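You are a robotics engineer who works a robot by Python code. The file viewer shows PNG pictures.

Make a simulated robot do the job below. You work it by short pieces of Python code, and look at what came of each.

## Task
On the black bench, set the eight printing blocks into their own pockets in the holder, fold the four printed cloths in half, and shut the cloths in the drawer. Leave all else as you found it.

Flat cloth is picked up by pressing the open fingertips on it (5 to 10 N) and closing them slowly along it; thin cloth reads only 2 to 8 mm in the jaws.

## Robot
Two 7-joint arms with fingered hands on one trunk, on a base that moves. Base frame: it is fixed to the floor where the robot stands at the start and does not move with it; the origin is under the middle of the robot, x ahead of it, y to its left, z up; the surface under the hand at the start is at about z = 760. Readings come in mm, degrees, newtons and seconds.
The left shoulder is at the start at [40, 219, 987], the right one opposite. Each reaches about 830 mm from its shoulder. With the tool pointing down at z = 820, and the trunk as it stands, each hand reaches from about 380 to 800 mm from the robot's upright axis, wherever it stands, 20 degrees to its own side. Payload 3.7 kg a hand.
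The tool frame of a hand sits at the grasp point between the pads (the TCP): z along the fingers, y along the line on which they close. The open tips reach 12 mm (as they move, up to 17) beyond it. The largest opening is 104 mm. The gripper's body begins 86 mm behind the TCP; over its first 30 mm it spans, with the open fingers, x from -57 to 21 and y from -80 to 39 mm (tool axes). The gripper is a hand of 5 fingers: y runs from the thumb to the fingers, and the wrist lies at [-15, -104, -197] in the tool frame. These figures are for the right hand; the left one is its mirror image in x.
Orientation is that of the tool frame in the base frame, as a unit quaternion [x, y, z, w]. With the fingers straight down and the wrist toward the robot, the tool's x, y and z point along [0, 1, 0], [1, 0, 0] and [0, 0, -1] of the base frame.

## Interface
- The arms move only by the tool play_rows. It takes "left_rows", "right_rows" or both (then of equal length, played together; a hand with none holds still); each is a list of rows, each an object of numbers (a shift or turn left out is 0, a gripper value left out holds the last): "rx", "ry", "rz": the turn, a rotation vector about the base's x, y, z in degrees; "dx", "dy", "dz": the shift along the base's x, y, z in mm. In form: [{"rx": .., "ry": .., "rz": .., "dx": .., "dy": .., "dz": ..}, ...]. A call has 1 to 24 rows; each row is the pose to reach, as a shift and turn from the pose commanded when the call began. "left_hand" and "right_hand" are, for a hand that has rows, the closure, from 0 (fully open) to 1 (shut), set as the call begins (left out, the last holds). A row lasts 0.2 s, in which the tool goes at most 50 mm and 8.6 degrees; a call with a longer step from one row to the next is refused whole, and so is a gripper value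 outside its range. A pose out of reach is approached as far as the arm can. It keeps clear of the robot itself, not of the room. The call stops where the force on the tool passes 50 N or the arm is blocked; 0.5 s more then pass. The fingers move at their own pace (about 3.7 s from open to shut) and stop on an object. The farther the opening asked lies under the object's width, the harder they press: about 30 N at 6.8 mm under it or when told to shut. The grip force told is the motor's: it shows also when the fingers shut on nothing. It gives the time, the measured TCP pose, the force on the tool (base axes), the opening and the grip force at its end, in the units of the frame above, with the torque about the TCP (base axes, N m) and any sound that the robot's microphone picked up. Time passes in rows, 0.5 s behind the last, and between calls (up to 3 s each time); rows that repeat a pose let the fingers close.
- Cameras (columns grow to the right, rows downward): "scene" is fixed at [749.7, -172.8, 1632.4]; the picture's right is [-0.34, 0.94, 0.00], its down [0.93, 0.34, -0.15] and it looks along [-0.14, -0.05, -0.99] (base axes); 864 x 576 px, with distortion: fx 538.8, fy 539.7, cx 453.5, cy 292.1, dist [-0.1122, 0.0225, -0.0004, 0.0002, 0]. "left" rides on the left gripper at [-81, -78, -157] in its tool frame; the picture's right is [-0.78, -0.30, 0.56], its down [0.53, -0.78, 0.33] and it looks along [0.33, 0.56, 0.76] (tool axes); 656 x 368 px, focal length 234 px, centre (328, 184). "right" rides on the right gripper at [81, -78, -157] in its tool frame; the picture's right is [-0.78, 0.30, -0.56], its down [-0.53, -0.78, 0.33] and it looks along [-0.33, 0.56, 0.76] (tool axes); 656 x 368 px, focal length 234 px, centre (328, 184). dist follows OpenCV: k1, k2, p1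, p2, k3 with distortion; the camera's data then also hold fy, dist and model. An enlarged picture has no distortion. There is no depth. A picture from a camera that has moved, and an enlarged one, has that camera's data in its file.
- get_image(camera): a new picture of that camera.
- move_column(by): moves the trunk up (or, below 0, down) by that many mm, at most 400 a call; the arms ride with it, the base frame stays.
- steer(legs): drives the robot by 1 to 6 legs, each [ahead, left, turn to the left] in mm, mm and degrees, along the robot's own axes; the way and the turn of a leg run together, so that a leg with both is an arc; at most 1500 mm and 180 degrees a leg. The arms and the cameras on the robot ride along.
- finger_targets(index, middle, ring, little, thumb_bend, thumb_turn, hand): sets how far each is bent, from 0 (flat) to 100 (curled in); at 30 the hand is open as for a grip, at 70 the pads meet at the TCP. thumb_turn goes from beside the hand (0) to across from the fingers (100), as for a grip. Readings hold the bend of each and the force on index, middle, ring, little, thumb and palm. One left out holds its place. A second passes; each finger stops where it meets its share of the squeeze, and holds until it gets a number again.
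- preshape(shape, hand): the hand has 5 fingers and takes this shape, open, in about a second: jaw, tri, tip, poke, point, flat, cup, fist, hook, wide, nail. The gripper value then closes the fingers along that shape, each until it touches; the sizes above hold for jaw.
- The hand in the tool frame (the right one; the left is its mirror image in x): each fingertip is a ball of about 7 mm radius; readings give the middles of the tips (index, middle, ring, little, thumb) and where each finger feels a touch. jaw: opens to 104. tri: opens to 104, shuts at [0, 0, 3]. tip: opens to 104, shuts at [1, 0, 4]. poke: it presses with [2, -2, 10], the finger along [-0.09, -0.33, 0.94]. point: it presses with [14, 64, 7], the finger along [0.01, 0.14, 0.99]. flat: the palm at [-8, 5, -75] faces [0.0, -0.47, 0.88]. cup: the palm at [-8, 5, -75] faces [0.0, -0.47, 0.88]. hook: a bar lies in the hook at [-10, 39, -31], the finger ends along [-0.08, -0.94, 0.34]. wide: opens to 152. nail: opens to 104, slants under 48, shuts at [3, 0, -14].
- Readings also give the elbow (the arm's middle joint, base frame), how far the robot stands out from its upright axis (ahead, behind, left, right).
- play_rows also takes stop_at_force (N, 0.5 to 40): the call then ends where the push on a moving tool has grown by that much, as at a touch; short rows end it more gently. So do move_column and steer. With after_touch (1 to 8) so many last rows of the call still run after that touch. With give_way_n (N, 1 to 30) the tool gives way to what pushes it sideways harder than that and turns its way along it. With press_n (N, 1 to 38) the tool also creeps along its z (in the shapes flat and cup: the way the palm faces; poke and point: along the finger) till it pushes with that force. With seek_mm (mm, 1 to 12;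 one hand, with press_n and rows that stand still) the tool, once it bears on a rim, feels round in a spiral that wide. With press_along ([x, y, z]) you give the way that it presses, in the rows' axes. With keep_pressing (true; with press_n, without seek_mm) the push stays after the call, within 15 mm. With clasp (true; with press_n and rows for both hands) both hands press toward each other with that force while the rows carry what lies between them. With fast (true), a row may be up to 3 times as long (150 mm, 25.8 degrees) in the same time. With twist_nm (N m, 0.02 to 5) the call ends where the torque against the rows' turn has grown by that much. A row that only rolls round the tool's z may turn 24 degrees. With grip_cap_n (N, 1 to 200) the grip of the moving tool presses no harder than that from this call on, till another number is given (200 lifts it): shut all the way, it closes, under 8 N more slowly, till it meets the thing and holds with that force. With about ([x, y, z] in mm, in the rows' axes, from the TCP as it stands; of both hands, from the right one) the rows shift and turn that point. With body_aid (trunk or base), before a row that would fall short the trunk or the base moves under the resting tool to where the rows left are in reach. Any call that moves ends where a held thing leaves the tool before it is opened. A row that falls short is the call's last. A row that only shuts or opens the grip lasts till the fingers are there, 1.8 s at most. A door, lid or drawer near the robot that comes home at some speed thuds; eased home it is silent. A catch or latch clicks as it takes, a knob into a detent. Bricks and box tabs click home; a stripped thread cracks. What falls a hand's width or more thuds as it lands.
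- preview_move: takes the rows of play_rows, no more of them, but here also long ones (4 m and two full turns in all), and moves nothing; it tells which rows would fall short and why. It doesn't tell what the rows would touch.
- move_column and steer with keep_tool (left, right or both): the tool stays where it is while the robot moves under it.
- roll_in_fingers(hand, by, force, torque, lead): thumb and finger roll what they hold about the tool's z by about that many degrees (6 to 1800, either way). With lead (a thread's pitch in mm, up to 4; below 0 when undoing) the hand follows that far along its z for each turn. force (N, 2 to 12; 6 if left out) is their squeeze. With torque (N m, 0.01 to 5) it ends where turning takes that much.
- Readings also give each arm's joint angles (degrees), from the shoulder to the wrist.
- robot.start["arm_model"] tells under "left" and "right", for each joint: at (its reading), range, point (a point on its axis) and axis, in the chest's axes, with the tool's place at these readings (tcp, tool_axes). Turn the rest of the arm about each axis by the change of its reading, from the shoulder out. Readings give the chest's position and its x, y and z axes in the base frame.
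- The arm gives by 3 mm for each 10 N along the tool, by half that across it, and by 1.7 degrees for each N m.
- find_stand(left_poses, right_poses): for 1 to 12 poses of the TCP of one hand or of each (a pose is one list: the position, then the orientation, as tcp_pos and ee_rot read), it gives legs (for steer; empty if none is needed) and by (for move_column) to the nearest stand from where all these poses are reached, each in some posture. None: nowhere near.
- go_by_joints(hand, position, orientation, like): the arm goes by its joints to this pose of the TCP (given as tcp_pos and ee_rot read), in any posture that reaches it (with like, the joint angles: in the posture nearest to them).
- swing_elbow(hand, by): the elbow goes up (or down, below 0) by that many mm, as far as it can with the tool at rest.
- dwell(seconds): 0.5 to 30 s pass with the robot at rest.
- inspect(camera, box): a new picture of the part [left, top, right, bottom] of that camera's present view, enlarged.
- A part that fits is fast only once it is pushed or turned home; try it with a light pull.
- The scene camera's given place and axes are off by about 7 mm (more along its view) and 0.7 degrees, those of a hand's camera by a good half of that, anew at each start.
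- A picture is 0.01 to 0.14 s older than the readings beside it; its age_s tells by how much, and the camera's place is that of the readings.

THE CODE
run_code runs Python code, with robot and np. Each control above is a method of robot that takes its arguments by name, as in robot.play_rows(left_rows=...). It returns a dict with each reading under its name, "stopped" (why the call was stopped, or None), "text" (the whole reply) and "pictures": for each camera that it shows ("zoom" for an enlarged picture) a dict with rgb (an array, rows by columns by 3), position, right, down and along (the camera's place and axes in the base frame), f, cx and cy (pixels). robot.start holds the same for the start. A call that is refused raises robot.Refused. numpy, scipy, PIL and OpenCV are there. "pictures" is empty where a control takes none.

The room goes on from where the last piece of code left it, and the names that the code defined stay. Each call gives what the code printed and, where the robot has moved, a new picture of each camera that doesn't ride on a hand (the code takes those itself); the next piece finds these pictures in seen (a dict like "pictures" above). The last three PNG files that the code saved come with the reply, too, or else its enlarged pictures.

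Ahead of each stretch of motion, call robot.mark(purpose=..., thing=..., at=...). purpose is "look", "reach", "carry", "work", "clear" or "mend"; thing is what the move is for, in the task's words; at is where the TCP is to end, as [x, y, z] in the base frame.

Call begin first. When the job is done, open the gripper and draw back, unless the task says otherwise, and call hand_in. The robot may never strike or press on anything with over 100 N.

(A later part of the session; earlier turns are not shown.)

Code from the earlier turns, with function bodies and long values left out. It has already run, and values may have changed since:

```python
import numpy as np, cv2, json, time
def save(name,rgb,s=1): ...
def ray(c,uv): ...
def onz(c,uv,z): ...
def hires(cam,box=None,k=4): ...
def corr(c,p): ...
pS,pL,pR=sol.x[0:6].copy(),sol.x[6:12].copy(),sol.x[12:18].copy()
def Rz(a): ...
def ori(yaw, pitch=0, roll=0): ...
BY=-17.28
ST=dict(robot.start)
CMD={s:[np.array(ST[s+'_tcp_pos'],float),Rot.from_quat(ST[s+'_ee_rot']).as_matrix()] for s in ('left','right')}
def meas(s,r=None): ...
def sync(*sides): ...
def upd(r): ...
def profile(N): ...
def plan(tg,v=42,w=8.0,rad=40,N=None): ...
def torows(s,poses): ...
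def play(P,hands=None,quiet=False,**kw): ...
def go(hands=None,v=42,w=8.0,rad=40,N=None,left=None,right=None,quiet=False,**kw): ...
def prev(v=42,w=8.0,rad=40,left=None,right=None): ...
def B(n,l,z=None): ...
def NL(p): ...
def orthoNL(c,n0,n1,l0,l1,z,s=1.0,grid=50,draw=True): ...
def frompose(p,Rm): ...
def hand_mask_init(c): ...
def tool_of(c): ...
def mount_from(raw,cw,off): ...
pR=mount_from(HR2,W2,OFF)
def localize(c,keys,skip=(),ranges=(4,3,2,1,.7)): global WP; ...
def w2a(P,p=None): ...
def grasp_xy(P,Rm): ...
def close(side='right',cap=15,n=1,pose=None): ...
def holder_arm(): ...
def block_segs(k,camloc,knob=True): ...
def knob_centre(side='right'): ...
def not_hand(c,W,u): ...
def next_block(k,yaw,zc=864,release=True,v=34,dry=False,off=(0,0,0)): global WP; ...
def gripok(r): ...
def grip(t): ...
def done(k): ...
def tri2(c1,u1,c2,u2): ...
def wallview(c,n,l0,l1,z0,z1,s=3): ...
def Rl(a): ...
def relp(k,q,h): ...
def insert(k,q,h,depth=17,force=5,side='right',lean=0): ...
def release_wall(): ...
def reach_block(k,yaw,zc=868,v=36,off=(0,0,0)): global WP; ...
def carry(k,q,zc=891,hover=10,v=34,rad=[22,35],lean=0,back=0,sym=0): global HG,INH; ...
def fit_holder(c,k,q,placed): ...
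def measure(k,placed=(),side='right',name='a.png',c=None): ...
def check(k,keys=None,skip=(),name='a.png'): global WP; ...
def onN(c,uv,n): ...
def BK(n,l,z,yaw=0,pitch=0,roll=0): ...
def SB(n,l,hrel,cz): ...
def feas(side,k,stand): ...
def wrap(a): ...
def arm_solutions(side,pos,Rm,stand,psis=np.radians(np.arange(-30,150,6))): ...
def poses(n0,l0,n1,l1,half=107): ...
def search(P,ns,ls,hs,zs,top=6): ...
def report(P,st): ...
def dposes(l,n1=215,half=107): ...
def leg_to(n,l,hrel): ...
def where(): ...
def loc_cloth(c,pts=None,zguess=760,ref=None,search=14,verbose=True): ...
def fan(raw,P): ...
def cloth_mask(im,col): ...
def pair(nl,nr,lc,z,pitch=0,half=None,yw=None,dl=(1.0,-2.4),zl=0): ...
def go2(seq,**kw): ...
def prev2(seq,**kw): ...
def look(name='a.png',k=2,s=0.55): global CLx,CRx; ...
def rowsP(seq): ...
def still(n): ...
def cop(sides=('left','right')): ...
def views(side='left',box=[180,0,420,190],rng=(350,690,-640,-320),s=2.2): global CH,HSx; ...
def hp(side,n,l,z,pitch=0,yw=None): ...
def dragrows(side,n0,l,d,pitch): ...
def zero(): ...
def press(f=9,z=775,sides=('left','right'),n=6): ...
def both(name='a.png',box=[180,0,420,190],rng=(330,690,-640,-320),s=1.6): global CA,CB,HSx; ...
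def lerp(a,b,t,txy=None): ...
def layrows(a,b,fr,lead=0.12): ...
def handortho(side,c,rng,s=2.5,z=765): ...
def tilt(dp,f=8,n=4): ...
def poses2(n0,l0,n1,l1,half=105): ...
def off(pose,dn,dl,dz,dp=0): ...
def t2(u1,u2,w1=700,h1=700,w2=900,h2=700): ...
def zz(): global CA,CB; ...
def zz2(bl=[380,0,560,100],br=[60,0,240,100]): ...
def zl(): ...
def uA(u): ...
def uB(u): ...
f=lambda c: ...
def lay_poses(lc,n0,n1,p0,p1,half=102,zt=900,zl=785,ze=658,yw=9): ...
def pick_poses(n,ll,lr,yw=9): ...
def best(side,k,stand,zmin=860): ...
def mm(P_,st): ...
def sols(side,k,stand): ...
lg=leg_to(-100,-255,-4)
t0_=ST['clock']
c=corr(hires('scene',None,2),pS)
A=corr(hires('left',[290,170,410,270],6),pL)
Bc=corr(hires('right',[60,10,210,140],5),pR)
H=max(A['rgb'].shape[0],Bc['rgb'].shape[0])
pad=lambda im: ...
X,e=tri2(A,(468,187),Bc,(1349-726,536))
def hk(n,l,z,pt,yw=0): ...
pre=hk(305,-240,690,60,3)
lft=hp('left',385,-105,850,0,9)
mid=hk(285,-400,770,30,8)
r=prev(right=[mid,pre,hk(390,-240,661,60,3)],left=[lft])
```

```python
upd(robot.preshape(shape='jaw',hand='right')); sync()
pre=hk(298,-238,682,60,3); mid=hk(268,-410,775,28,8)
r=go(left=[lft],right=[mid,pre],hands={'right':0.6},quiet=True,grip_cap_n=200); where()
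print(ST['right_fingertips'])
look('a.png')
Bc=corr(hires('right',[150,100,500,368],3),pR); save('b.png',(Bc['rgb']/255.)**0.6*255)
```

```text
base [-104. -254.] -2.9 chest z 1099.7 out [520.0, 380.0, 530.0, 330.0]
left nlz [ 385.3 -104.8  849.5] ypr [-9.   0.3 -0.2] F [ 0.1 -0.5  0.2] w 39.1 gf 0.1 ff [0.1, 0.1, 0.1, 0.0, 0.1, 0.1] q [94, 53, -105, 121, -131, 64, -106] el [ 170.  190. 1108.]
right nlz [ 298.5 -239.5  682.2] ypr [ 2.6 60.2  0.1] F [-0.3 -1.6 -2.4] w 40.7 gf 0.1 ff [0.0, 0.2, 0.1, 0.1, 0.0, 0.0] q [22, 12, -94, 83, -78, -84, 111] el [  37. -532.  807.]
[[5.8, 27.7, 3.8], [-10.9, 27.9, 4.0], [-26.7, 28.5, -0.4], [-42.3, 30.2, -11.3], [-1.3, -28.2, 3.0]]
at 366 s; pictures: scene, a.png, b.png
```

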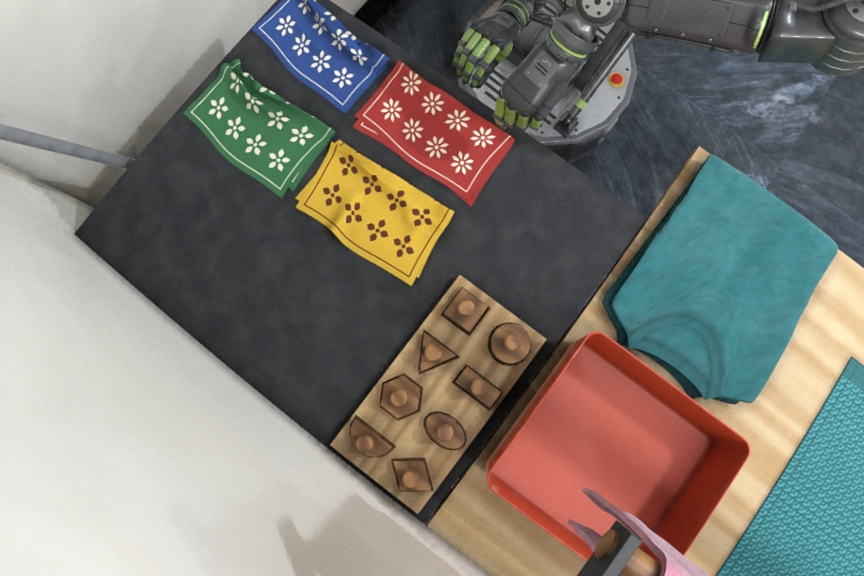

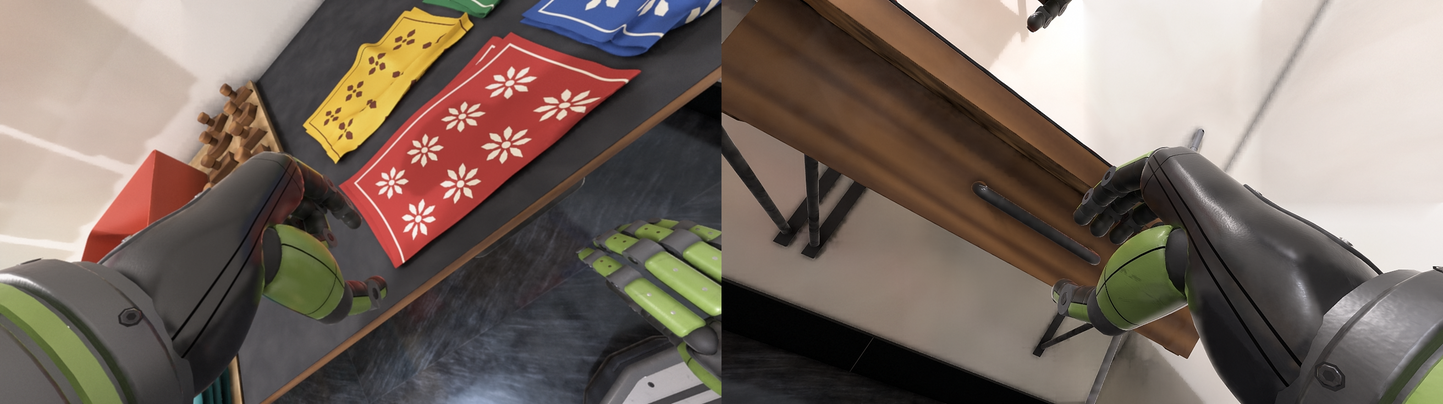

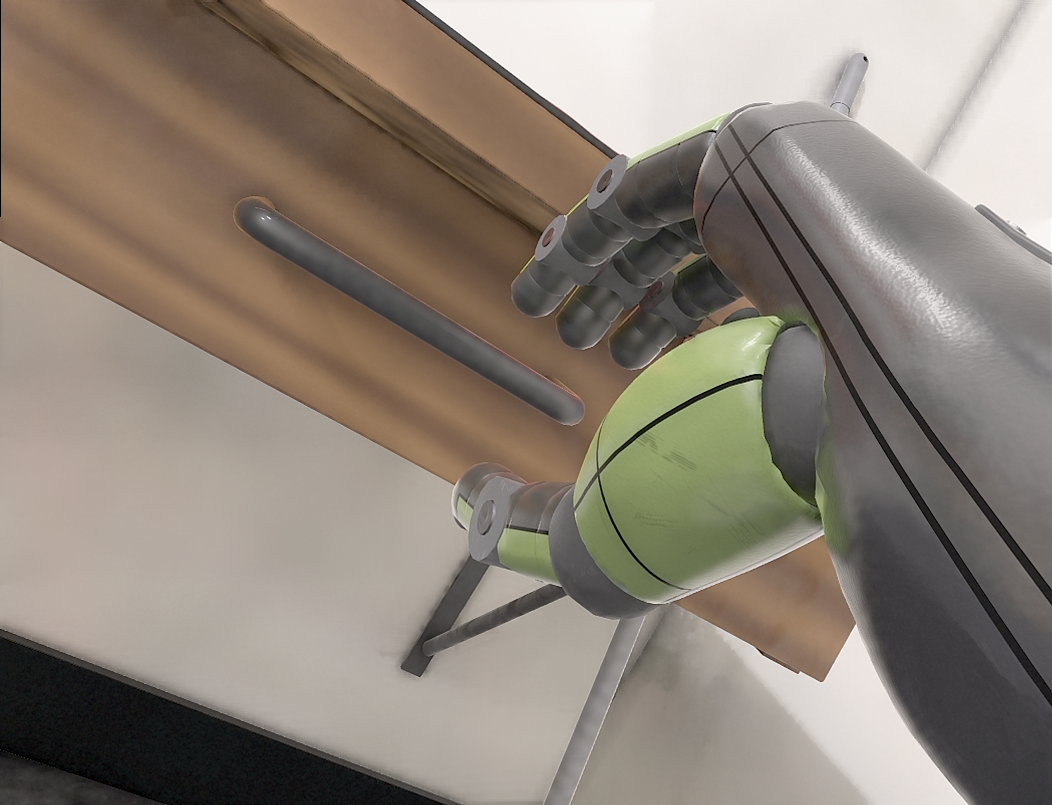

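```python
def nz_line(c,u):
    d=ray(c,[u])[0]; p=c['position']; return np.array([NL(p)[0],p[2]]),np.array([NL(d)[0],d[2]])
def inter(c1,u1,c2,u2):
    p1,d1=nz_line(c1,u1); p2,d2=nz_line(c2,u2); t=np.linalg.solve(np.c_[d1,-d2],p2-p1); return (p1+d1*t[0]).round(1)
print('cam',np.r_[NL(Bc['position']),Bc['position'][2]].round())
print('bar',inter(A,(330,381),Bc,(410,315)),inter(A,(200,461),Bc,(300,250)))
print('front bottom',inter(A,(620,172),Bc,(200,348)),inter(A,(700,122),Bc,(420,465)))
print('top lower edge',inter(A,(400,230),Bc,(400,104)))
print('top upper edge',inter(A,(400,135),Bc,(500,70)))
for nm,u in (('bar L',(252,218)),('bar R',(572,411))):
    print(nm,onN(Bc,[u],380) if False else None)
```

```text
cam [ 131. -172.  695.]
bar [373.  676.9] [373.2 676.7]
front bottom [412.6 624.1] [412.7 623.8]
top lower edge [360.7 733.5]
top upper edge [359.4 761.5]
bar L None
bar R None
at 366 s; pictures: none, as the robot has not moved
```

```python
print(onN(Bc,[(252,218),(572,411),(410,302),(402,327)],373).round(1))
print(onN(Bc,[(252,212),(560,388),(822,681),(858,622),(200,5),(400,140),(540,235)],412.6).round(1))
print(onN(CRx,[((758-721.6)/0.55,2/0.55),((723-721.6)/0.55,40/0.55),((723-721.6)/0.55,113/0.55)],412.6).round(1))
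PT=62
def grip(nb,pt,l=-228,depth=7,yw=0):
    Rm=Rz(yw)@Rl(pt)@ori(BY); return (B(nb,l,677)+Rm[:,2]*depth,Rm)
g=grip(373,PT); print(np.r_[NL(g[0]),g[0][2]])
r=prev(right=[g]+[grip(n,pt) for n,pt in ((300,60),(200,55),(130,52),(70,50),(30,50))]); print(r['text'])
```

```text
[[ 373.  -156.7  677.7]
 [ 373.  -288.1  677.1]
 [ 373.  -214.5  680.7]
 [ 373.  -216.8  672. ]]
[[ 412.6 -153.   676.7]
 [ 412.6 -296.7  680. ]
 [ 412.6 -503.4  622.1]
 [ 412.6 -505.8  656.6]
 [ 412.6  -99.3  730.3]
 [ 412.6 -183.5  730.4]
 [ 412.6 -252.6  730.2]]
[[412.6  61.5 712.6]
 [412.6  62.8 672.8]
 [412.6  35.6 623.6]]
[ 379.18063315 -228.          673.71369906]
11 rows: right hand would fall short: row 11 (row 11: the arm would meet the robot's body; short by 8.0 mm and 0.0 degrees; the last pose is in reach with the trunk moved by 50.0 mm; with body_aid the robot looks for a place from which the rows are in reach)
right fingertips at the last pose, as now bent (base frame): [[-12.0, -230.0, 692.0], [-18.0, -246.0, 692.0], [-25.0, -260.0, 695.0], [-37.0, -273.0, 704.0], [-50.0, -225.0, 650.0]]
right hand would fall short: row 11 (row 11: the arm would meet the robot's body; short by 8.0 mm and 0.0 degrees; the last pose is in reach with the trunk moved by 50.0 mm; with body_aid the robot looks for a place from which the rows are in reach)
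right fingertips at the last pose, as now bent (base frame): [[-12.0, -230.0, 692.0], [-18.0, -246.0, 692.0], [-25.0, -260.0, 695.0], [-37.0, -273.0, 704.0], [-50.0, -225.0, 650.0]]
at 366 s; pictures: scene
```

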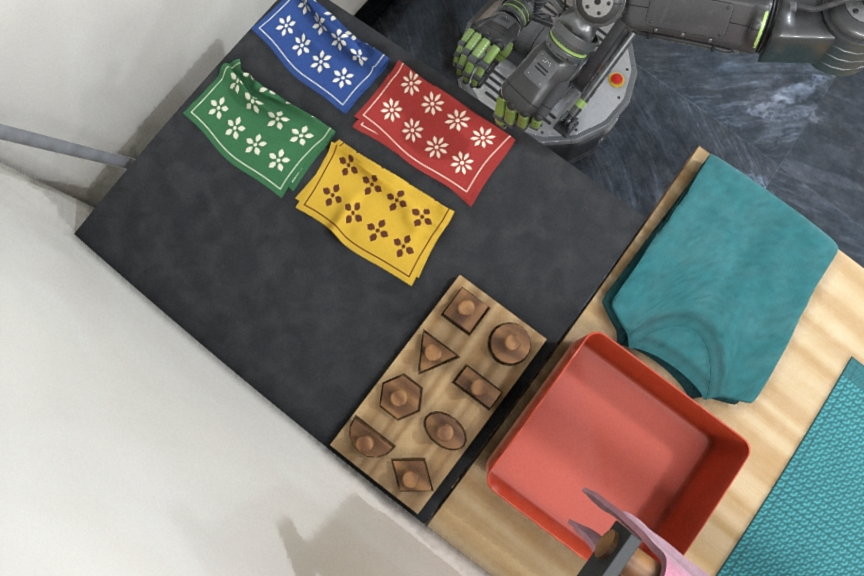

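```python
p,Rm=meas('right')
def on_tool_x(c,u,x):
    d=Rm.T@ray(c,[u])[0]; o=Rm.T@(c['position']-p); t=(x-o[0])/d[0]; return (o+d*t).round(1)
for nm,u,x in (('tip',(535,295),6),('DIP',(550,238),15),('PIP',(605,181),16),('PIP out',(620,155),14),('prox out',(680,130),10),('MCP',(745,105),12),('back',(800,103),10),('thumb IP',(487,517),10)):
    print(nm,on_tool_x(Bc,u,x))
# left camera sees the right hand from above
for pt in (75,80,85,90):
    g=grip(373,pt); e=g[1].T@(B(360.7,-228,733.5)-g[0]); print(pt,'edge in tool y,z',e[1:].round(1),[x for x in sols('right',g,SB(-104,-254,-2.9,1100))][0])
```

```text
tip [ 6.  27.   4.5]
DIP [ 15.   33.9 -11.9]
PIP [ 16.   41.5 -33.2]
PIP out [ 14.   52.4 -32.6]
prox out [ 10.   53.3 -49.8]
MCP [ 12.   42.9 -73.1]
back [ 10.   36.  -85.6]
thumb IP [ 10.  -37.9 -19.2]
75 edge in tool y,z [ 51.4 -33.5] (15, [12, -8, -54, 45, -127, -71, 138], [2, -419, 796])
80 edge in tool y,z [ 53.5 -28.9] (8, [12, -15, -39, 33, -148, -76, 148], [5, -387, 805])
Traceback (most recent call last):
  File "code178", line 8, in <module>
    g=grip(373,pt); e=g[1].T@(B(360.7,-228,733.5)-g[0]); print(pt,'edge in tool y,z',e[1:].round(1),[x for x in sols('right',g,SB(-104,-254,-2.9,1100))][0])
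                                                                                                    ~~~~~~~~~~~~~~~~~~~~~~~~~~~~~~~~~~~~~~~~~~~~~~~~~~~~^^^
IndexError: list index out of range
at 366 s; pictures: none, as the robot has not moved
```

```python
PT=78
g=grip(373,PT,l=-214,depth=5); zt=g[1][:,2]
p1=(g[0]-zt*45,g[1]); p2=(g[0]-zt*22,g[1])
print([np.r_[NL(x[0]),x[0][2]].round(1) for x in (p1,p2,g)])
prev(right=[p1,g]+[grip(n,pt,l=-214,depth=5) for n,pt in ((300,70),(200,58),(130,52),(70,50))])
robot.mark(purpose='reach',thing='drawer',at=[float(x) for x in g[0]])
r=go(right=[p1,p2],hands={'right':0.76},v=25,w=5,rad=15,quiet=True); where()
print(ST['right_fingertips'])
Bc=corr(hires('right',[200,120,420,300],4),pR); save('b.png',(Bc['rgb']/255.)**0.6*255)
```

```text
[array([ 333.9, -214. ,  685.3]), array([ 356.4, -214. ,  680.5]), array([ 377.9, -214. ,  676. ])]
12 rows: every row is in reach
right fingertips at the last pose, as now bent (base frame): [[28.0, -228.0, 693.0], [23.0, -244.0, 693.0], [16.0, -258.0, 697.0], [4.0, -271.0, 706.0], [-9.0, -223.0, 651.0]]
base [-104. -254.] -2.9 chest z 1099.8 out [520.0, 380.0, 530.0, 280.0]
left nlz [ 385.2 -104.9  849.4] ypr [-9.   0.3 -0.2] F [ 0.3 -0.4 -0.1] w 39.1 gf 0.0 ff [0.0, 0.0, 0.1, 0.0, 0.0, 0.0] q [94, 53, -105, 121, -131, 64, -106] el [ 172.  189. 1109.]
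right nlz [ 356.3 -215.3  680.9] ypr [ 0.1 78.1 -0.6] F [-0.5 -1.2 -2.6] w 22.6 gf 0.1 ff [0.0, 0.1, 0.0, 0.1, 0.0, 0.1] q [23, -6, -91, 44, -92, -90, 132] el [  52. -433.  812.]
[[6.4, 19.1, 3.5], [-10.8, 20.2, 3.8], [-27.4, 20.1, -0.1], [-42.9, 23.1, -11.9], [-0.2, -19.9, 2.6]]
at 369 s; pictures: scene, b.png
```

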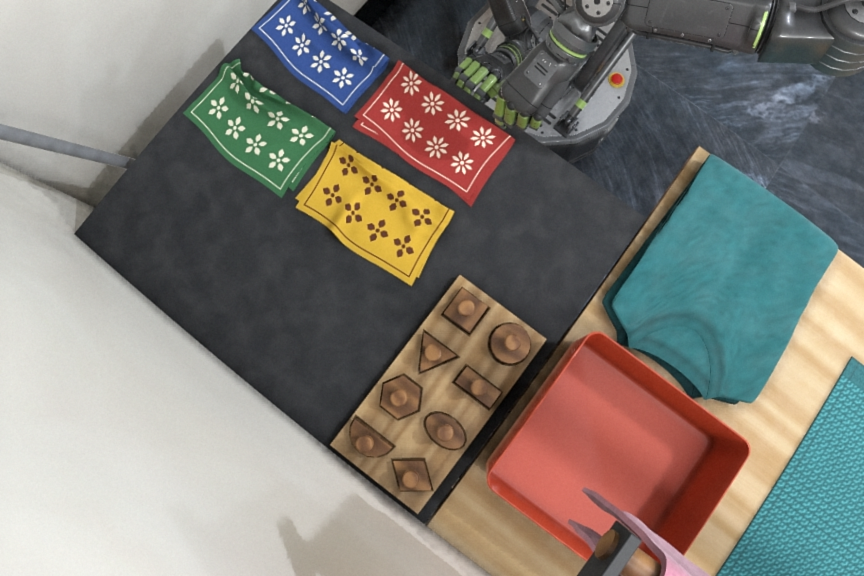

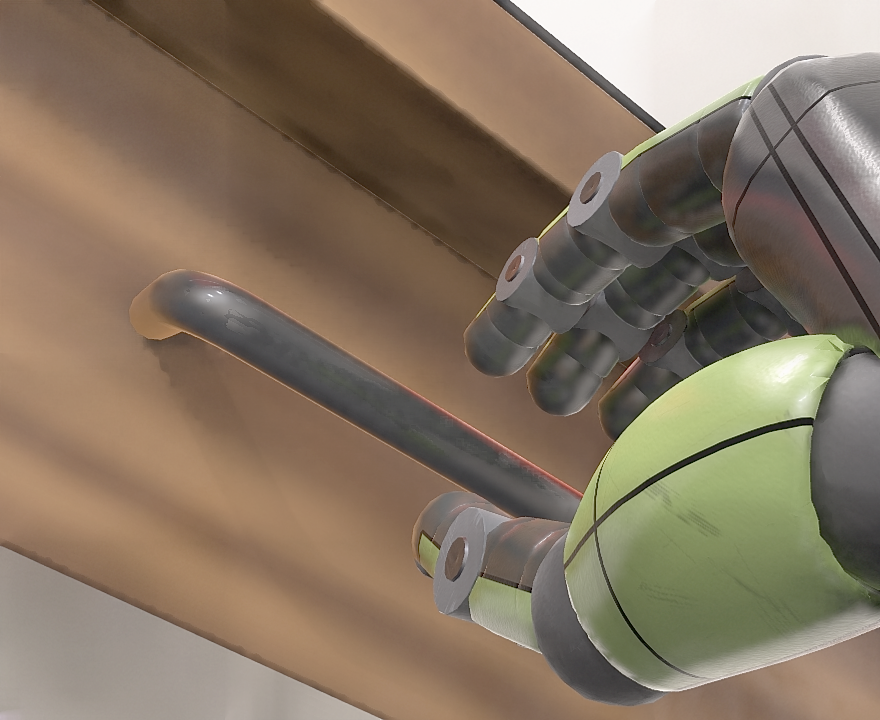

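```python
b=inter(A,(330,381),Bc,(400,420)); print('bar',b, 'top lower edge',inter(A,(400,230),Bc,(440,103)))
g=grip(b[0],PT,l=-214.5,depth=6); g=(g[0]+np.array([0,0,b[1]-677]),g[1]); print(np.r_[NL(g[0]),g[0][2]].round(1))
assert abs(b[0]-373)<4 and abs(b[1]-677)<4
a=tuple(CMD['right'])
r=play({'right':[lerp(a,g,t) for t in (0.25,0.55,0.85,1)]},stop_at_force=8,quiet=True); where()
if not r['stopped']:
    zero()
    r=play({'right':[g]*2},hands={'right':1.0},grip_cap_n=200,quiet=True); where()
    print(ST['right_fingertips'],ST.get('right_touch'))
Bc=corr(hires('right',[200,120,420,300],4),pR); save('b.png',(Bc['rgb']/255.)**0.6*255)
```

```text
bar [373.1 676.7] top lower edge [360.9 733.3]
[ 379.  -214.5  675.5]
base [-104. -254.] -2.9 chest z 1100.0 out [520.0, 380.0, 530.0, 280.0]
left nlz [ 385.2 -104.9  849.4] ypr [-9.   0.3 -0.2] F [ 0.2 -0.6  0.1] w 39.1 gf 0.0 ff [0.0, 0.0, 0.0, 0.1, 0.0, 0.0] q [94, 53, -105, 121, -131, 64, -105] el [ 172.  189. 1109.]
right nlz [ 378.7 -215.3  676. ] ypr [ 0.4 78.1 -0.8] F [-0.1 -1.5 -2.7] w 22.8 gf 0.0 ff [0.1, 0.1, 0.0, 0.0, 0.0, 0.1] q [29, -10, -105, 35, -76, -94, 138] el [  78. -412.  829.]
base [-104. -254.] -2.9 chest z 1100.1 out [520.0, 380.0, 530.0, 280.0]
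left nlz [ 385.5 -104.9  849.4] ypr [-9.   0.3 -0.2] F [ 0.3 -0.5  0.2] w 39.1 gf 0.1 ff [0.1, 0.1, 0.0, 0.0, 0.0, 0.0] q [94, 53, -105, 121, -131, 64, -105] el [ 172.  189. 1109.]
right nlz [ 381.2 -215.9  676.3] ypr [ 3.  78.2 -3.7] F [ 4.5 -1.3 -0.7] w 1.7 gf 29.5 ff [15.7, 6.8, 3.8, 5.8, 28.1, 0.0] q [30, -10, -105, 34, -76, -94, 137] el [  79. -412.  829.]
[[7.8, 7.6, 5.1], [-10.4, 10.1, 4.1], [-27.3, 12.8, -0.1], [-43.0, 6.1, -12.5], [1.3, -7.8, 1.7]] [[8.2, 6.1, -0.6], [-9.7, 6.1, 0.6], [-25.9, 6.7, -0.6], [-45.9, 5.2, -4.8], [0.7, -3.6, 0.4]]
at 372 s; pictures: scene, b.png
```

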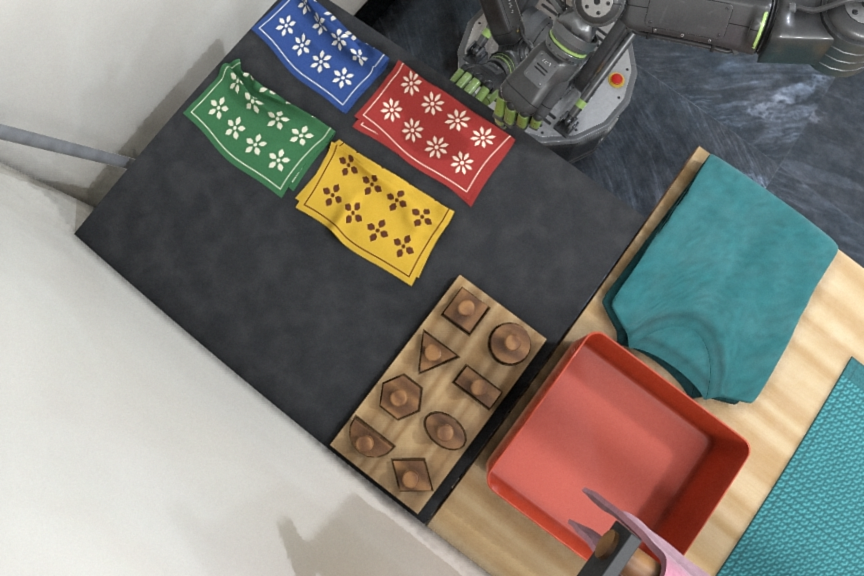

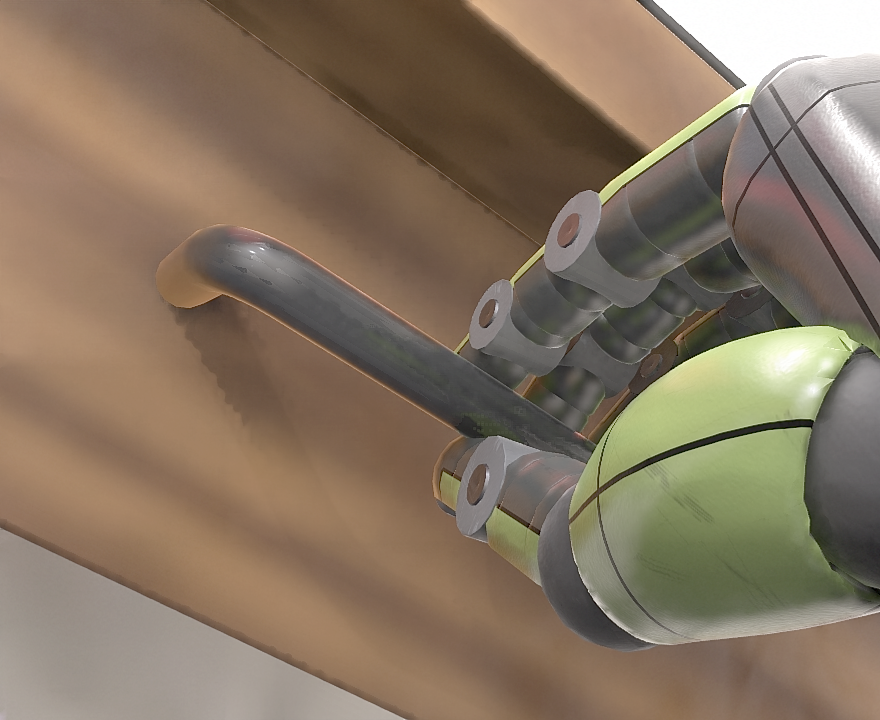

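```python
LB=-214.5
def gp(nb,pt,depth=6): 
    Rm=Rl(pt)@ori(BY); return (B(nb,LB,676.7)+Rm[:,2]*depth,Rm)
def ptof(nb): return float(np.interp(nb,[70,150,250,345,373],[52,55,64,77,78]))
robot.mark(purpose='work',thing='drawer',at=[float(x) for x in gp(80,52)[0]])
r=play({'right':[gp(n,ptof(n)) for n in (370,365,360,355,350)]},stop_at_force=38,quiet=True); where(); print(ST['clock'],ST['right_wrist_torque'],[l for l in r['text'].split('\n') if 'sound' in l or 'stop' in l])
Bc=corr(hires('right',[200,120,420,300],4),pR); save('b.png',(Bc['rgb']/255.)**0.6*255)
```

```text
base [-104. -254.] -2.9 chest z 1099.8 out [520.0, 380.0, 530.0, 280.0]
left nlz [ 385.7 -104.9  849.4] ypr [-9.   0.3 -0.2] F [ 0.2 -0.7  0.5] w 39.1 gf 0.1 ff [0.1, 0.0, 0.0, 0.1, 0.1, 0.0] q [94, 53, -105, 121, -131, 64, -105] el [ 170.  190. 1109.]
right nlz [ 362.8 -215.6  676.4] ypr [ 2.9 77.5 -3.3] F [16.1  0.9 -2.5] w 1.1 gf 30.0 ff [16.8, 7.3, 3.6, 5.6, 27.8, 0.1] q [25, -6, -95, 42, -88, -91, 132] el [  61. -430.  816.]
373.6 [-0.47, -0.25, 0.2] []
at 374 s; pictures: scene, b.png
```

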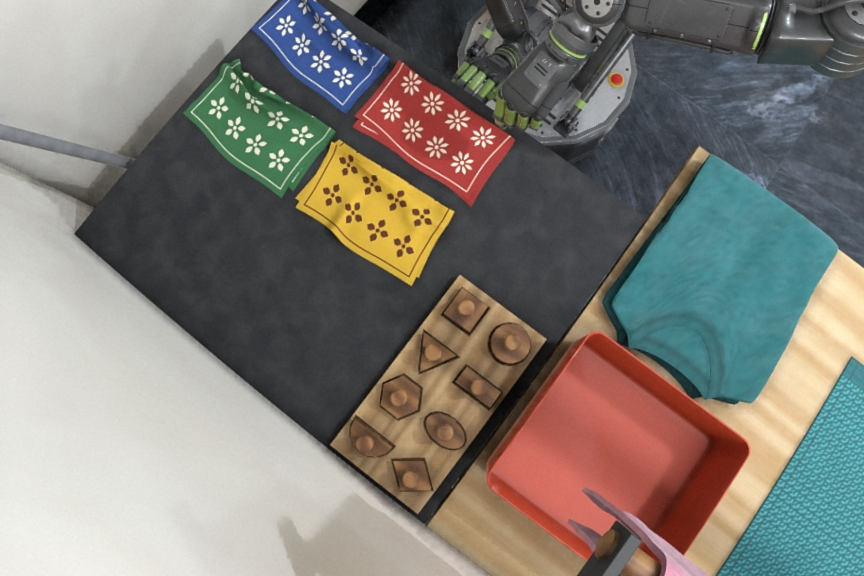

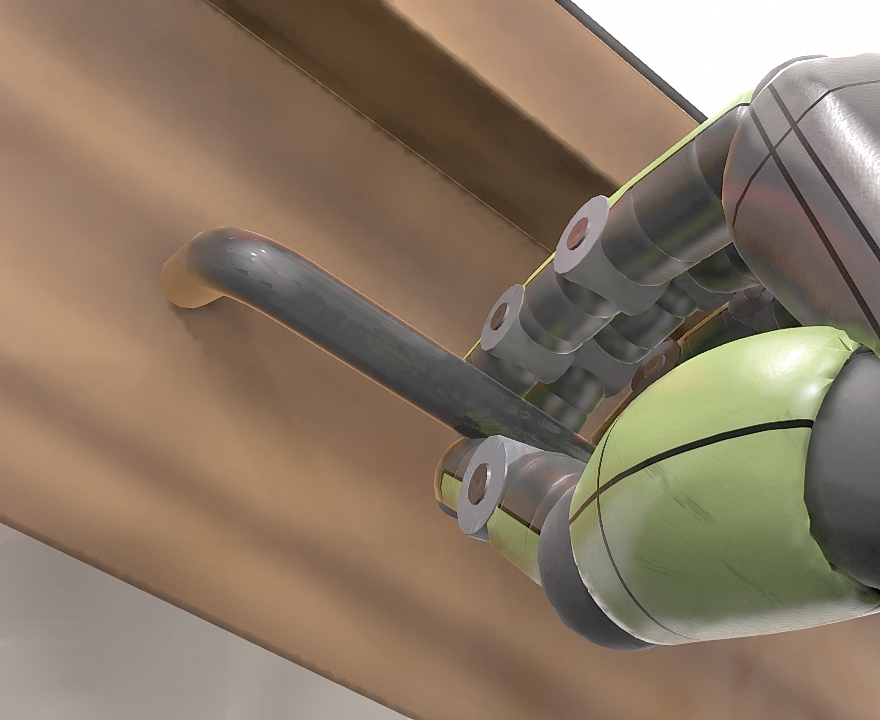

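```python
CMD['right']=list(gp(350,ptof(350)))
ns=350+(175-350)*profile(11)
r=play({'right':[gp(n,ptof(n)) for n in ns]},quiet=True); CMD['right']=list(gp(175,ptof(175))); where(); print(ST['clock'],ST['right_wrist_torque'],[l for l in r['text'].split('\n') if 'sound' in l or 'stop' in l])
look('a.png')
c=corr(hires('scene',[330,0,680,260],3),pS); save('b.png',(orthoNL(c,100,560,-560,160,700,1.5,50)/255.)**0.7*255)
```

```text
!! off by [ 6.1 -4.7  0.5]
base [-104. -254.] -2.9 chest z 1100.0 out [520.0, 380.0, 530.0, 310.0]
left nlz [ 385.4 -105.2  849.4] ypr [-9.   0.2 -0.1] F [ 0.6 -0.5  0.3] w 39.1 gf 0.0 ff [0.0, 0.0, 0.0, 0.0, 0.1, 0.1] q [94, 53, -105, 121, -131, 64, -105] el [ 170.  190. 1109.]
right nlz [ 187.3 -217.2  674. ] ypr [ 0.6 57.9 -1.9] F [15.8 -2.5 -1.5] w 0.9 gf 30.0 ff [15.4, 7.0, 4.6, 7.3, 28.0, 0.0] q [10, 8, -99, 84, -85, -96, 104] el [ -24. -506.  788.]
376.1 [-0.5, -0.29, 0.08] []
at 376 s; pictures: scene, a.png, b.png
```

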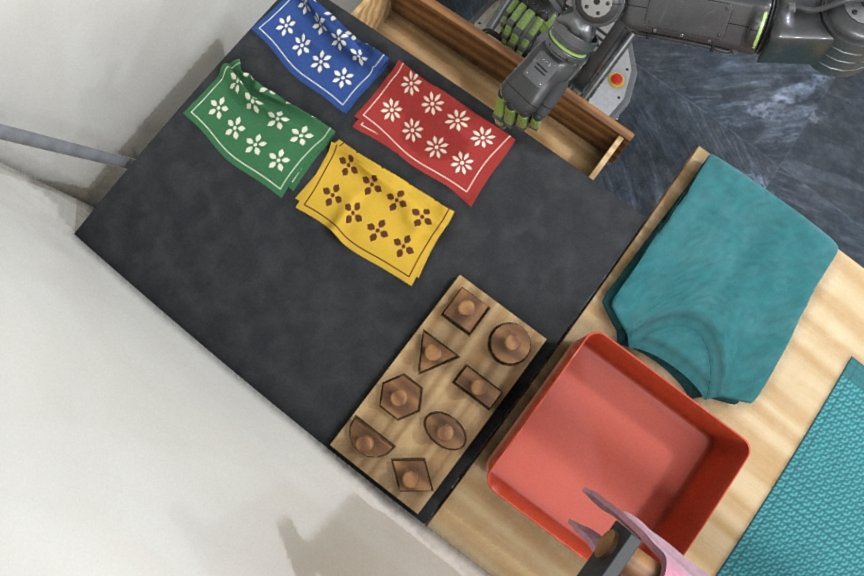

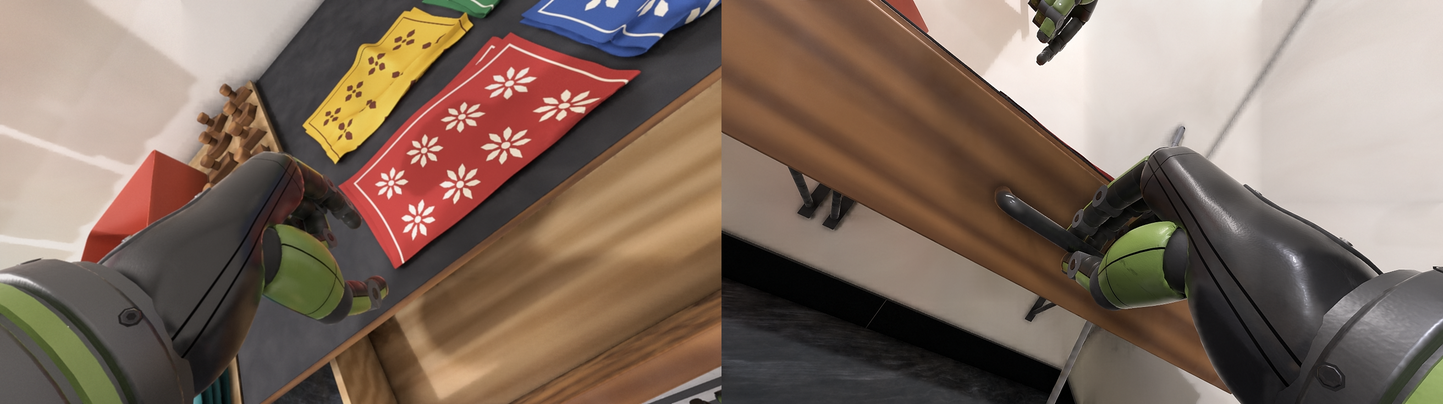

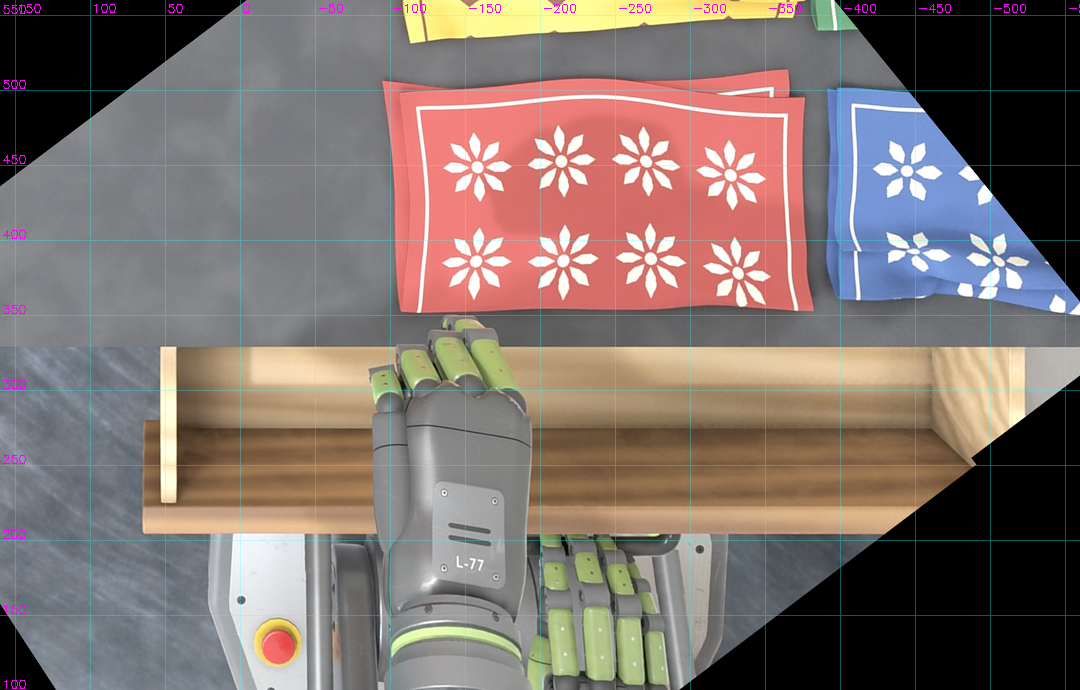

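```python
ns=np.linspace(175,66,10)[1:]
rr=robot.preview_move(right_rows=torows('right',[gp(n,ptof(n)) for n in ns])); print(rr['text'][:200])
r=play({'right':[gp(n,ptof(n)) for n in ns]},stop_at_force=10,quiet=True)
if not r['stopped']: CMD['right']=list(gp(66,ptof(66)))
where(); print(ST['clock'],ST['right_wrist_torque'],[l for l in r['text'].split('\n') if 'sound' in l or 'stop' in l])
look('a.png')
c=corr(hires('scene',[330,0,720,260],3),pS); save('b.png',(orthoNL(c,40,480,-560,160,730,1.5,50)/255.)**0.7*255)
```

```text
every row is in reach
right fingertips at the last pose, as now bent (base frame): [[15.0, -223.0, 677.0], [9.0, -239.0, 679.0], [2.0, -255.0, 683.0], [-16.0, -266.0, 685.0], [1.0, -225.0, 664.0]]
base [-104. -254.] -2.9 chest z 1100.4 out [520.0, 380.0, 530.0, 320.0]
left nlz [ 385.5 -105.1  849.2] ypr [-9.   0.2 -0.1] F [ 0.4 -0.5  0.3] w 39.1 gf 0.1 ff [0.1, 0.1, 0.1, 0.0, 0.0, 0.0] q [94, 53, -105, 121, -131, 64, -105] el [ 170.  190. 1109.]
right nlz [  77.6 -217.1  672.9] ypr [ 0.5 52.5 -1.5] F [15.6 -2.4 -3.1] w 1.3 gf 29.7 ff [15.8, 8.3, 3.8, 8.3, 28.1, 0.0] q [-5, 10, -99, 88, -95, -98, 100] el [-107. -511.  786.]
380.9 [-0.52, -0.32, 0.05] []
at 381 s; pictures: scene, a.png, b.png
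```

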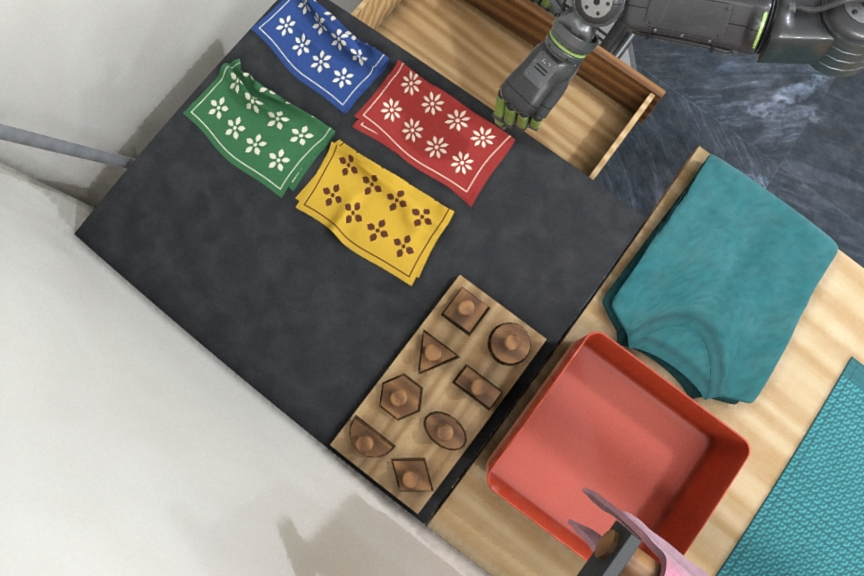

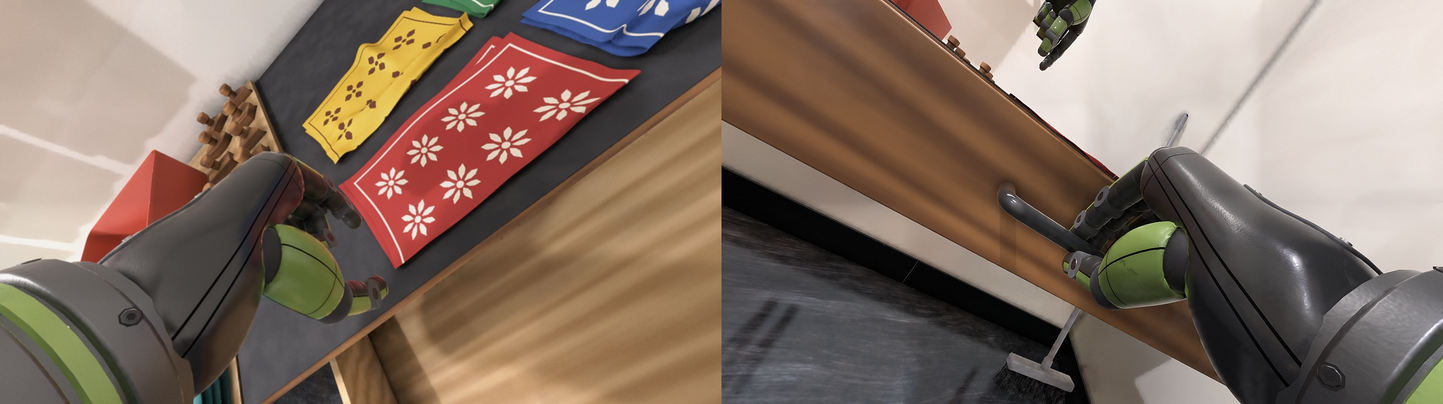

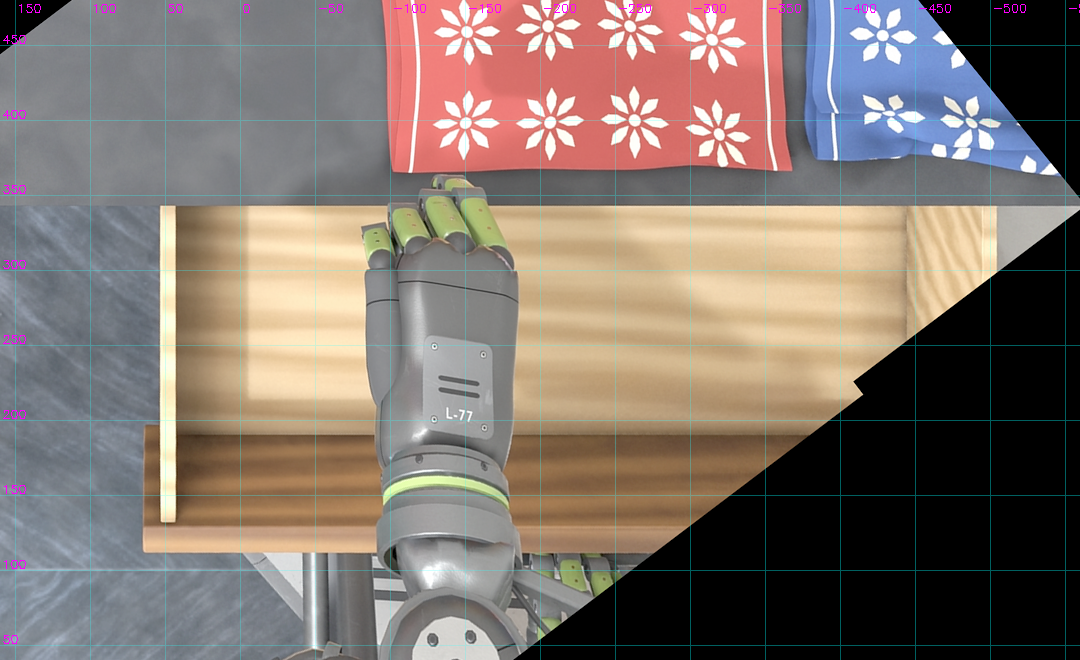

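```python
g0=gp(72.5,52.3); zt=g0[1][:,2]
w1=(g0[0]-zt*26,g0[1])
tgtR=hp('right',385,-322,835,0,9)
for nm,path in (('a',[w1,hk(55,-260,760,45,5),hk(170,-330,815,15,8),tgtR]),('b',[w1,hk(62,-300,755,40,10),hk(200,-350,810,10,9),tgtR]),('c',[w1,hk(70,-240,765,52,0),hk(230,-300,810,30,5),tgtR])):
    print(nm); r=prev(right=path,rad=25)
```

```text
a
13 rows: right hand would fall short: row 2, 3, 4, 5, 6, 7, 8, 9, 10, 11, 12, 13 (row 2: the arm would meet the robot's body; short by 34.0 mm and 4.0 degrees; another posture of the arm reaches the last pose; with body_aid the robot looks for a place from which the rows are in reach)
right fingertips at the last pose, as now bent (base frame): [[281.0, -419.0, 830.0], [280.0, -434.0, 831.0], [279.0, -452.0, 835.0], [271.0, -466.0, 849.0], [264.0, -421.0, 833.0]]
b
13 rows: right hand would fall short: row 2, 3, 4, 5, 6, 7, 8, 9, 10, 11, 12 (row 2: the arm would meet the robot's body; short by 27.0 mm and 4.0 degrees; another posture of the arm reaches the last pose; with body_aid the robot looks for a place from which the rows are in reach)
right fingertips at the last pose, as now bent (base frame): [[281.0, -419.0, 830.0], [280.0, -434.0, 831.0], [279.0, -452.0, 835.0], [271.0, -466.0, 849.0], [264.0, -421.0, 833.0]]
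c
12 rows: right hand would fall short: row 2, 3, 4, 5, 6, 7, 8, 9, 10, 11, 12 (row 2: the arm would meet the robot's body; short by 30.0 mm and 0.0 degrees; another posture of the arm reaches the last pose; with body_aid the robot looks for a place from which the rows are in reach)
right fingertips at the last pose, as now bent (base frame): [[281.0, -419.0, 830.0], [280.0, -434.0, 831.0], [279.0, -452.0, 835.0], [271.0, -466.0, 849.0], [264.0, -421.0, 833.0]]
at 381 s; pictures: scene
```

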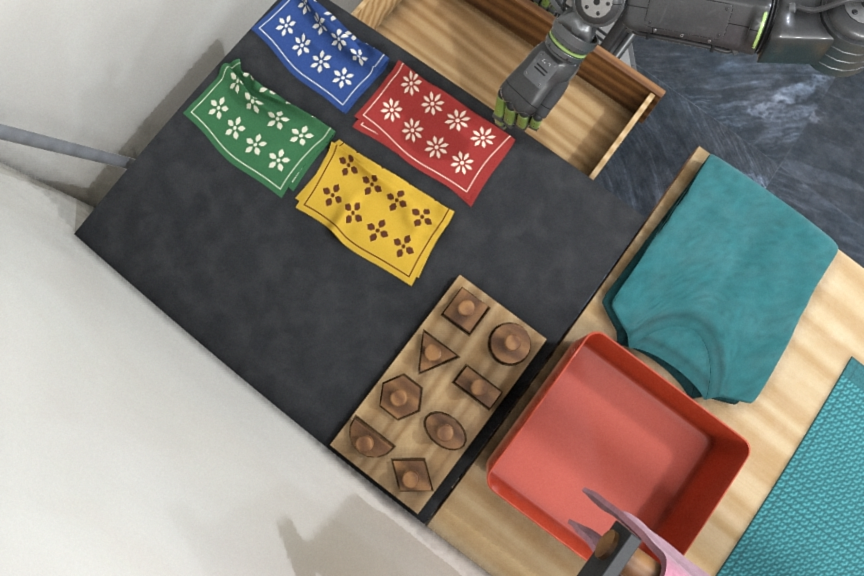

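```python
def pv(path,rad=25):
    tg={'right':path}; P=plan(tg,42,8,rad); n=len(P['right'])
    r=robot.preview_move(right_rows=torows('right',P['right'])); print(n,r['text'].split('\n')[0][:260]); return P
w1=(g0[0]-zt*20,g0[1])
pv([w1])
for nm,path in (('d',[w1,hk(55,-300,700,52,18),hk(65,-340,770,45,22),hk(220,-350,815,15,12),tgtR]),
                ('e',[w1,hk(55,-360,700,52,15),hk(65,-400,770,45,18),hk(220,-380,815,15,12),tgtR]),
                ('f',[w1,hk(60,-250,715,60,20),hk(75,-280,775,60,25),hk(230,-320,815,25,14),tgtR]),
                ('g',[w1,hk(62,-300,715,55,30),hk(75,-330,775,50,30),hk(230,-330,815,20,14),tgtR])):
    print(nm); pv(path)
```

```text
1 every row is in reach
d
15 right hand would fall short: row 7, 8, 9, 10, 11, 12, 13, 14, 15 (row 7: joint 4 at its end (1 is at the shoulder); short by 8.0 mm and 2.0 degrees; another posture of the arm reaches the last pose; with body_aid the robot looks for a place from which the rows
e
16 right hand would fall short: row 8, 9, 10, 11, 12, 13, 14, 15, 16 (row 8: joint 4 at its end (1 is at the shoulder); short by 17.0 mm and 3.0 degrees; another posture of the arm reaches the last pose; with body_aid the robot looks for a place from which the ro
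f
15 right hand would fall short: row 7, 8, 9, 10, 11, 12, 13, 14, 15 (row 7: the arm would meet the robot's body; short by 11.0 mm and 3.0 degrees; another posture of the arm reaches the last pose; with body_aid the robot looks for a place from which the rows are 
g
16 right hand would fall short: row 9, 10, 11, 12, 13, 14, 15, 16 (row 9: joint 4 at its end (1 is at the shoulder); short by 20.0 mm and 4.0 degrees; another posture of the arm reaches the last pose; with body_aid the robot looks for a place from which the rows
at 381 s; pictures: scene
```

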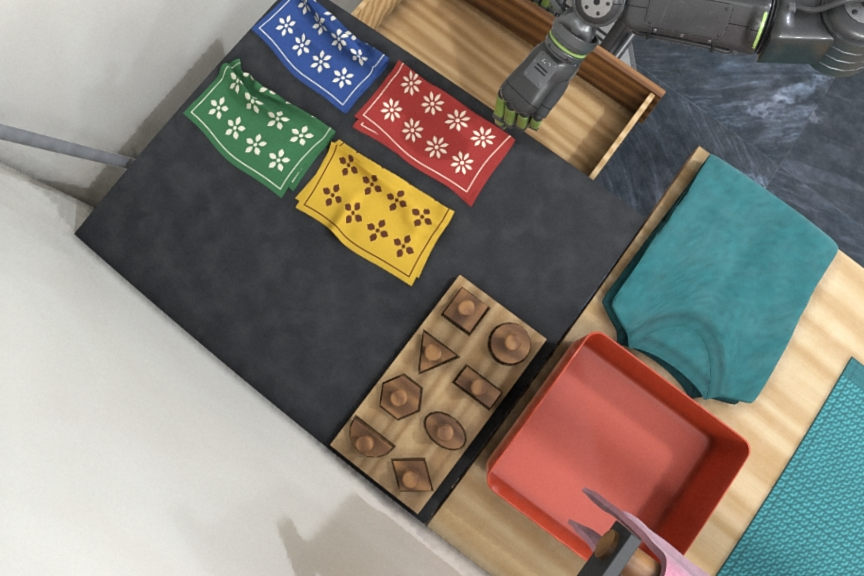

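```python
for nm,path in (('h',[w1,hk(58,-300,710,58,18),hk(75,-325,785,62,20),hk(240,-330,810,50,15),hk(340,-325,835,15,10),tgtR]),
                ('i',[w1,hk(58,-280,710,62,16),hk(75,-300,785,68,18),hk(240,-325,815,55,14),hk(340,-325,835,20,10),tgtR]),
                ('j',[w1,hk(58,-340,710,58,12),hk(75,-360,785,62,12),hk(240,-340,810,45,12),hk(340,-325,835,15,10),tgtR])):
    print(nm); P=pv(path)
```

```text
h
17 every row is in reach
i
17 every row is in reach
j
16 every row is in reach
at 381 s; pictures: scene
```

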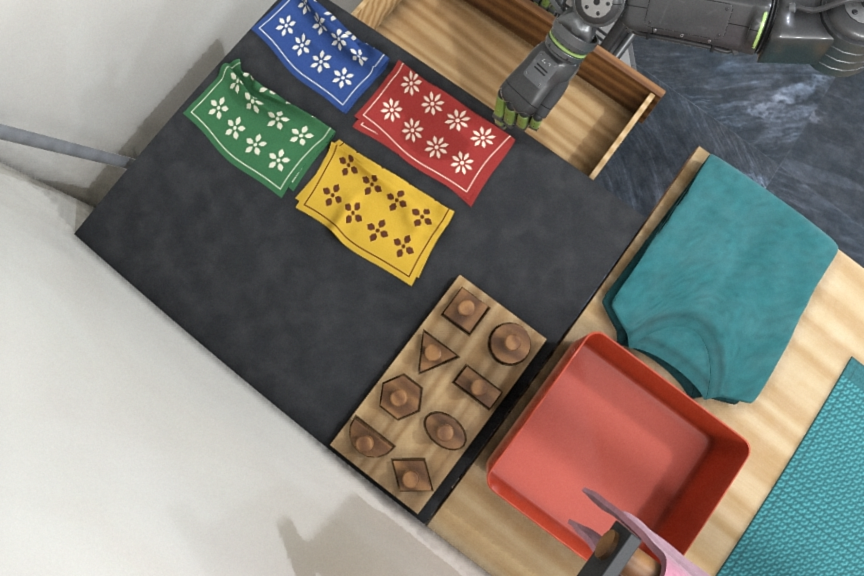

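```python
w1=(g0[0]-zt*26,g0[1])
robot.mark(purpose='clear',thing='drawer',at=[float(x) for x in w1[0]])
a=tuple(CMD['right'])
r=play({'right':[lerp(a,g0,0.6),g0,g0,lerp(g0,w1,0.15),lerp(g0,w1,0.6),w1]},hands={'right':0.74},quiet=True); where()
path=[hk(52,-335,712,58,12),hk(72,-360,787,62,12),hk(240,-340,812,45,12),hk(340,-325,835,15,10),tgtR]
P=pv(path)
```

```text
base [-104. -254.] -2.9 chest z 1099.8 out [520.0, 380.0, 530.0, 320.0]
left nlz [ 384.2 -104.6  850. ] ypr [-9.   0.3 -0.2] F [ 0.4 -0.4  0.1] w 39.1 gf 0.0 ff [0.0, 0.1, 0.0, 0.1, 0.0, 0.1] q [94, 53, -105, 121, -131, 64, -106] el [ 170.  190. 1108.]
right nlz [  56.1 -215.1  689.1] ypr [ 0.1 52.5 -0. ] F [-0.2 -1.3 -2. ] w 28.7 gf 0.1 ff [0.0, 0.0, 0.0, 0.1, 0.0, 0.0] q [-10, 11, -98, 91, -100, -96, 99] el [-131. -515.  790.]
16 every row is in reach
at 383 s; pictures: scene
```

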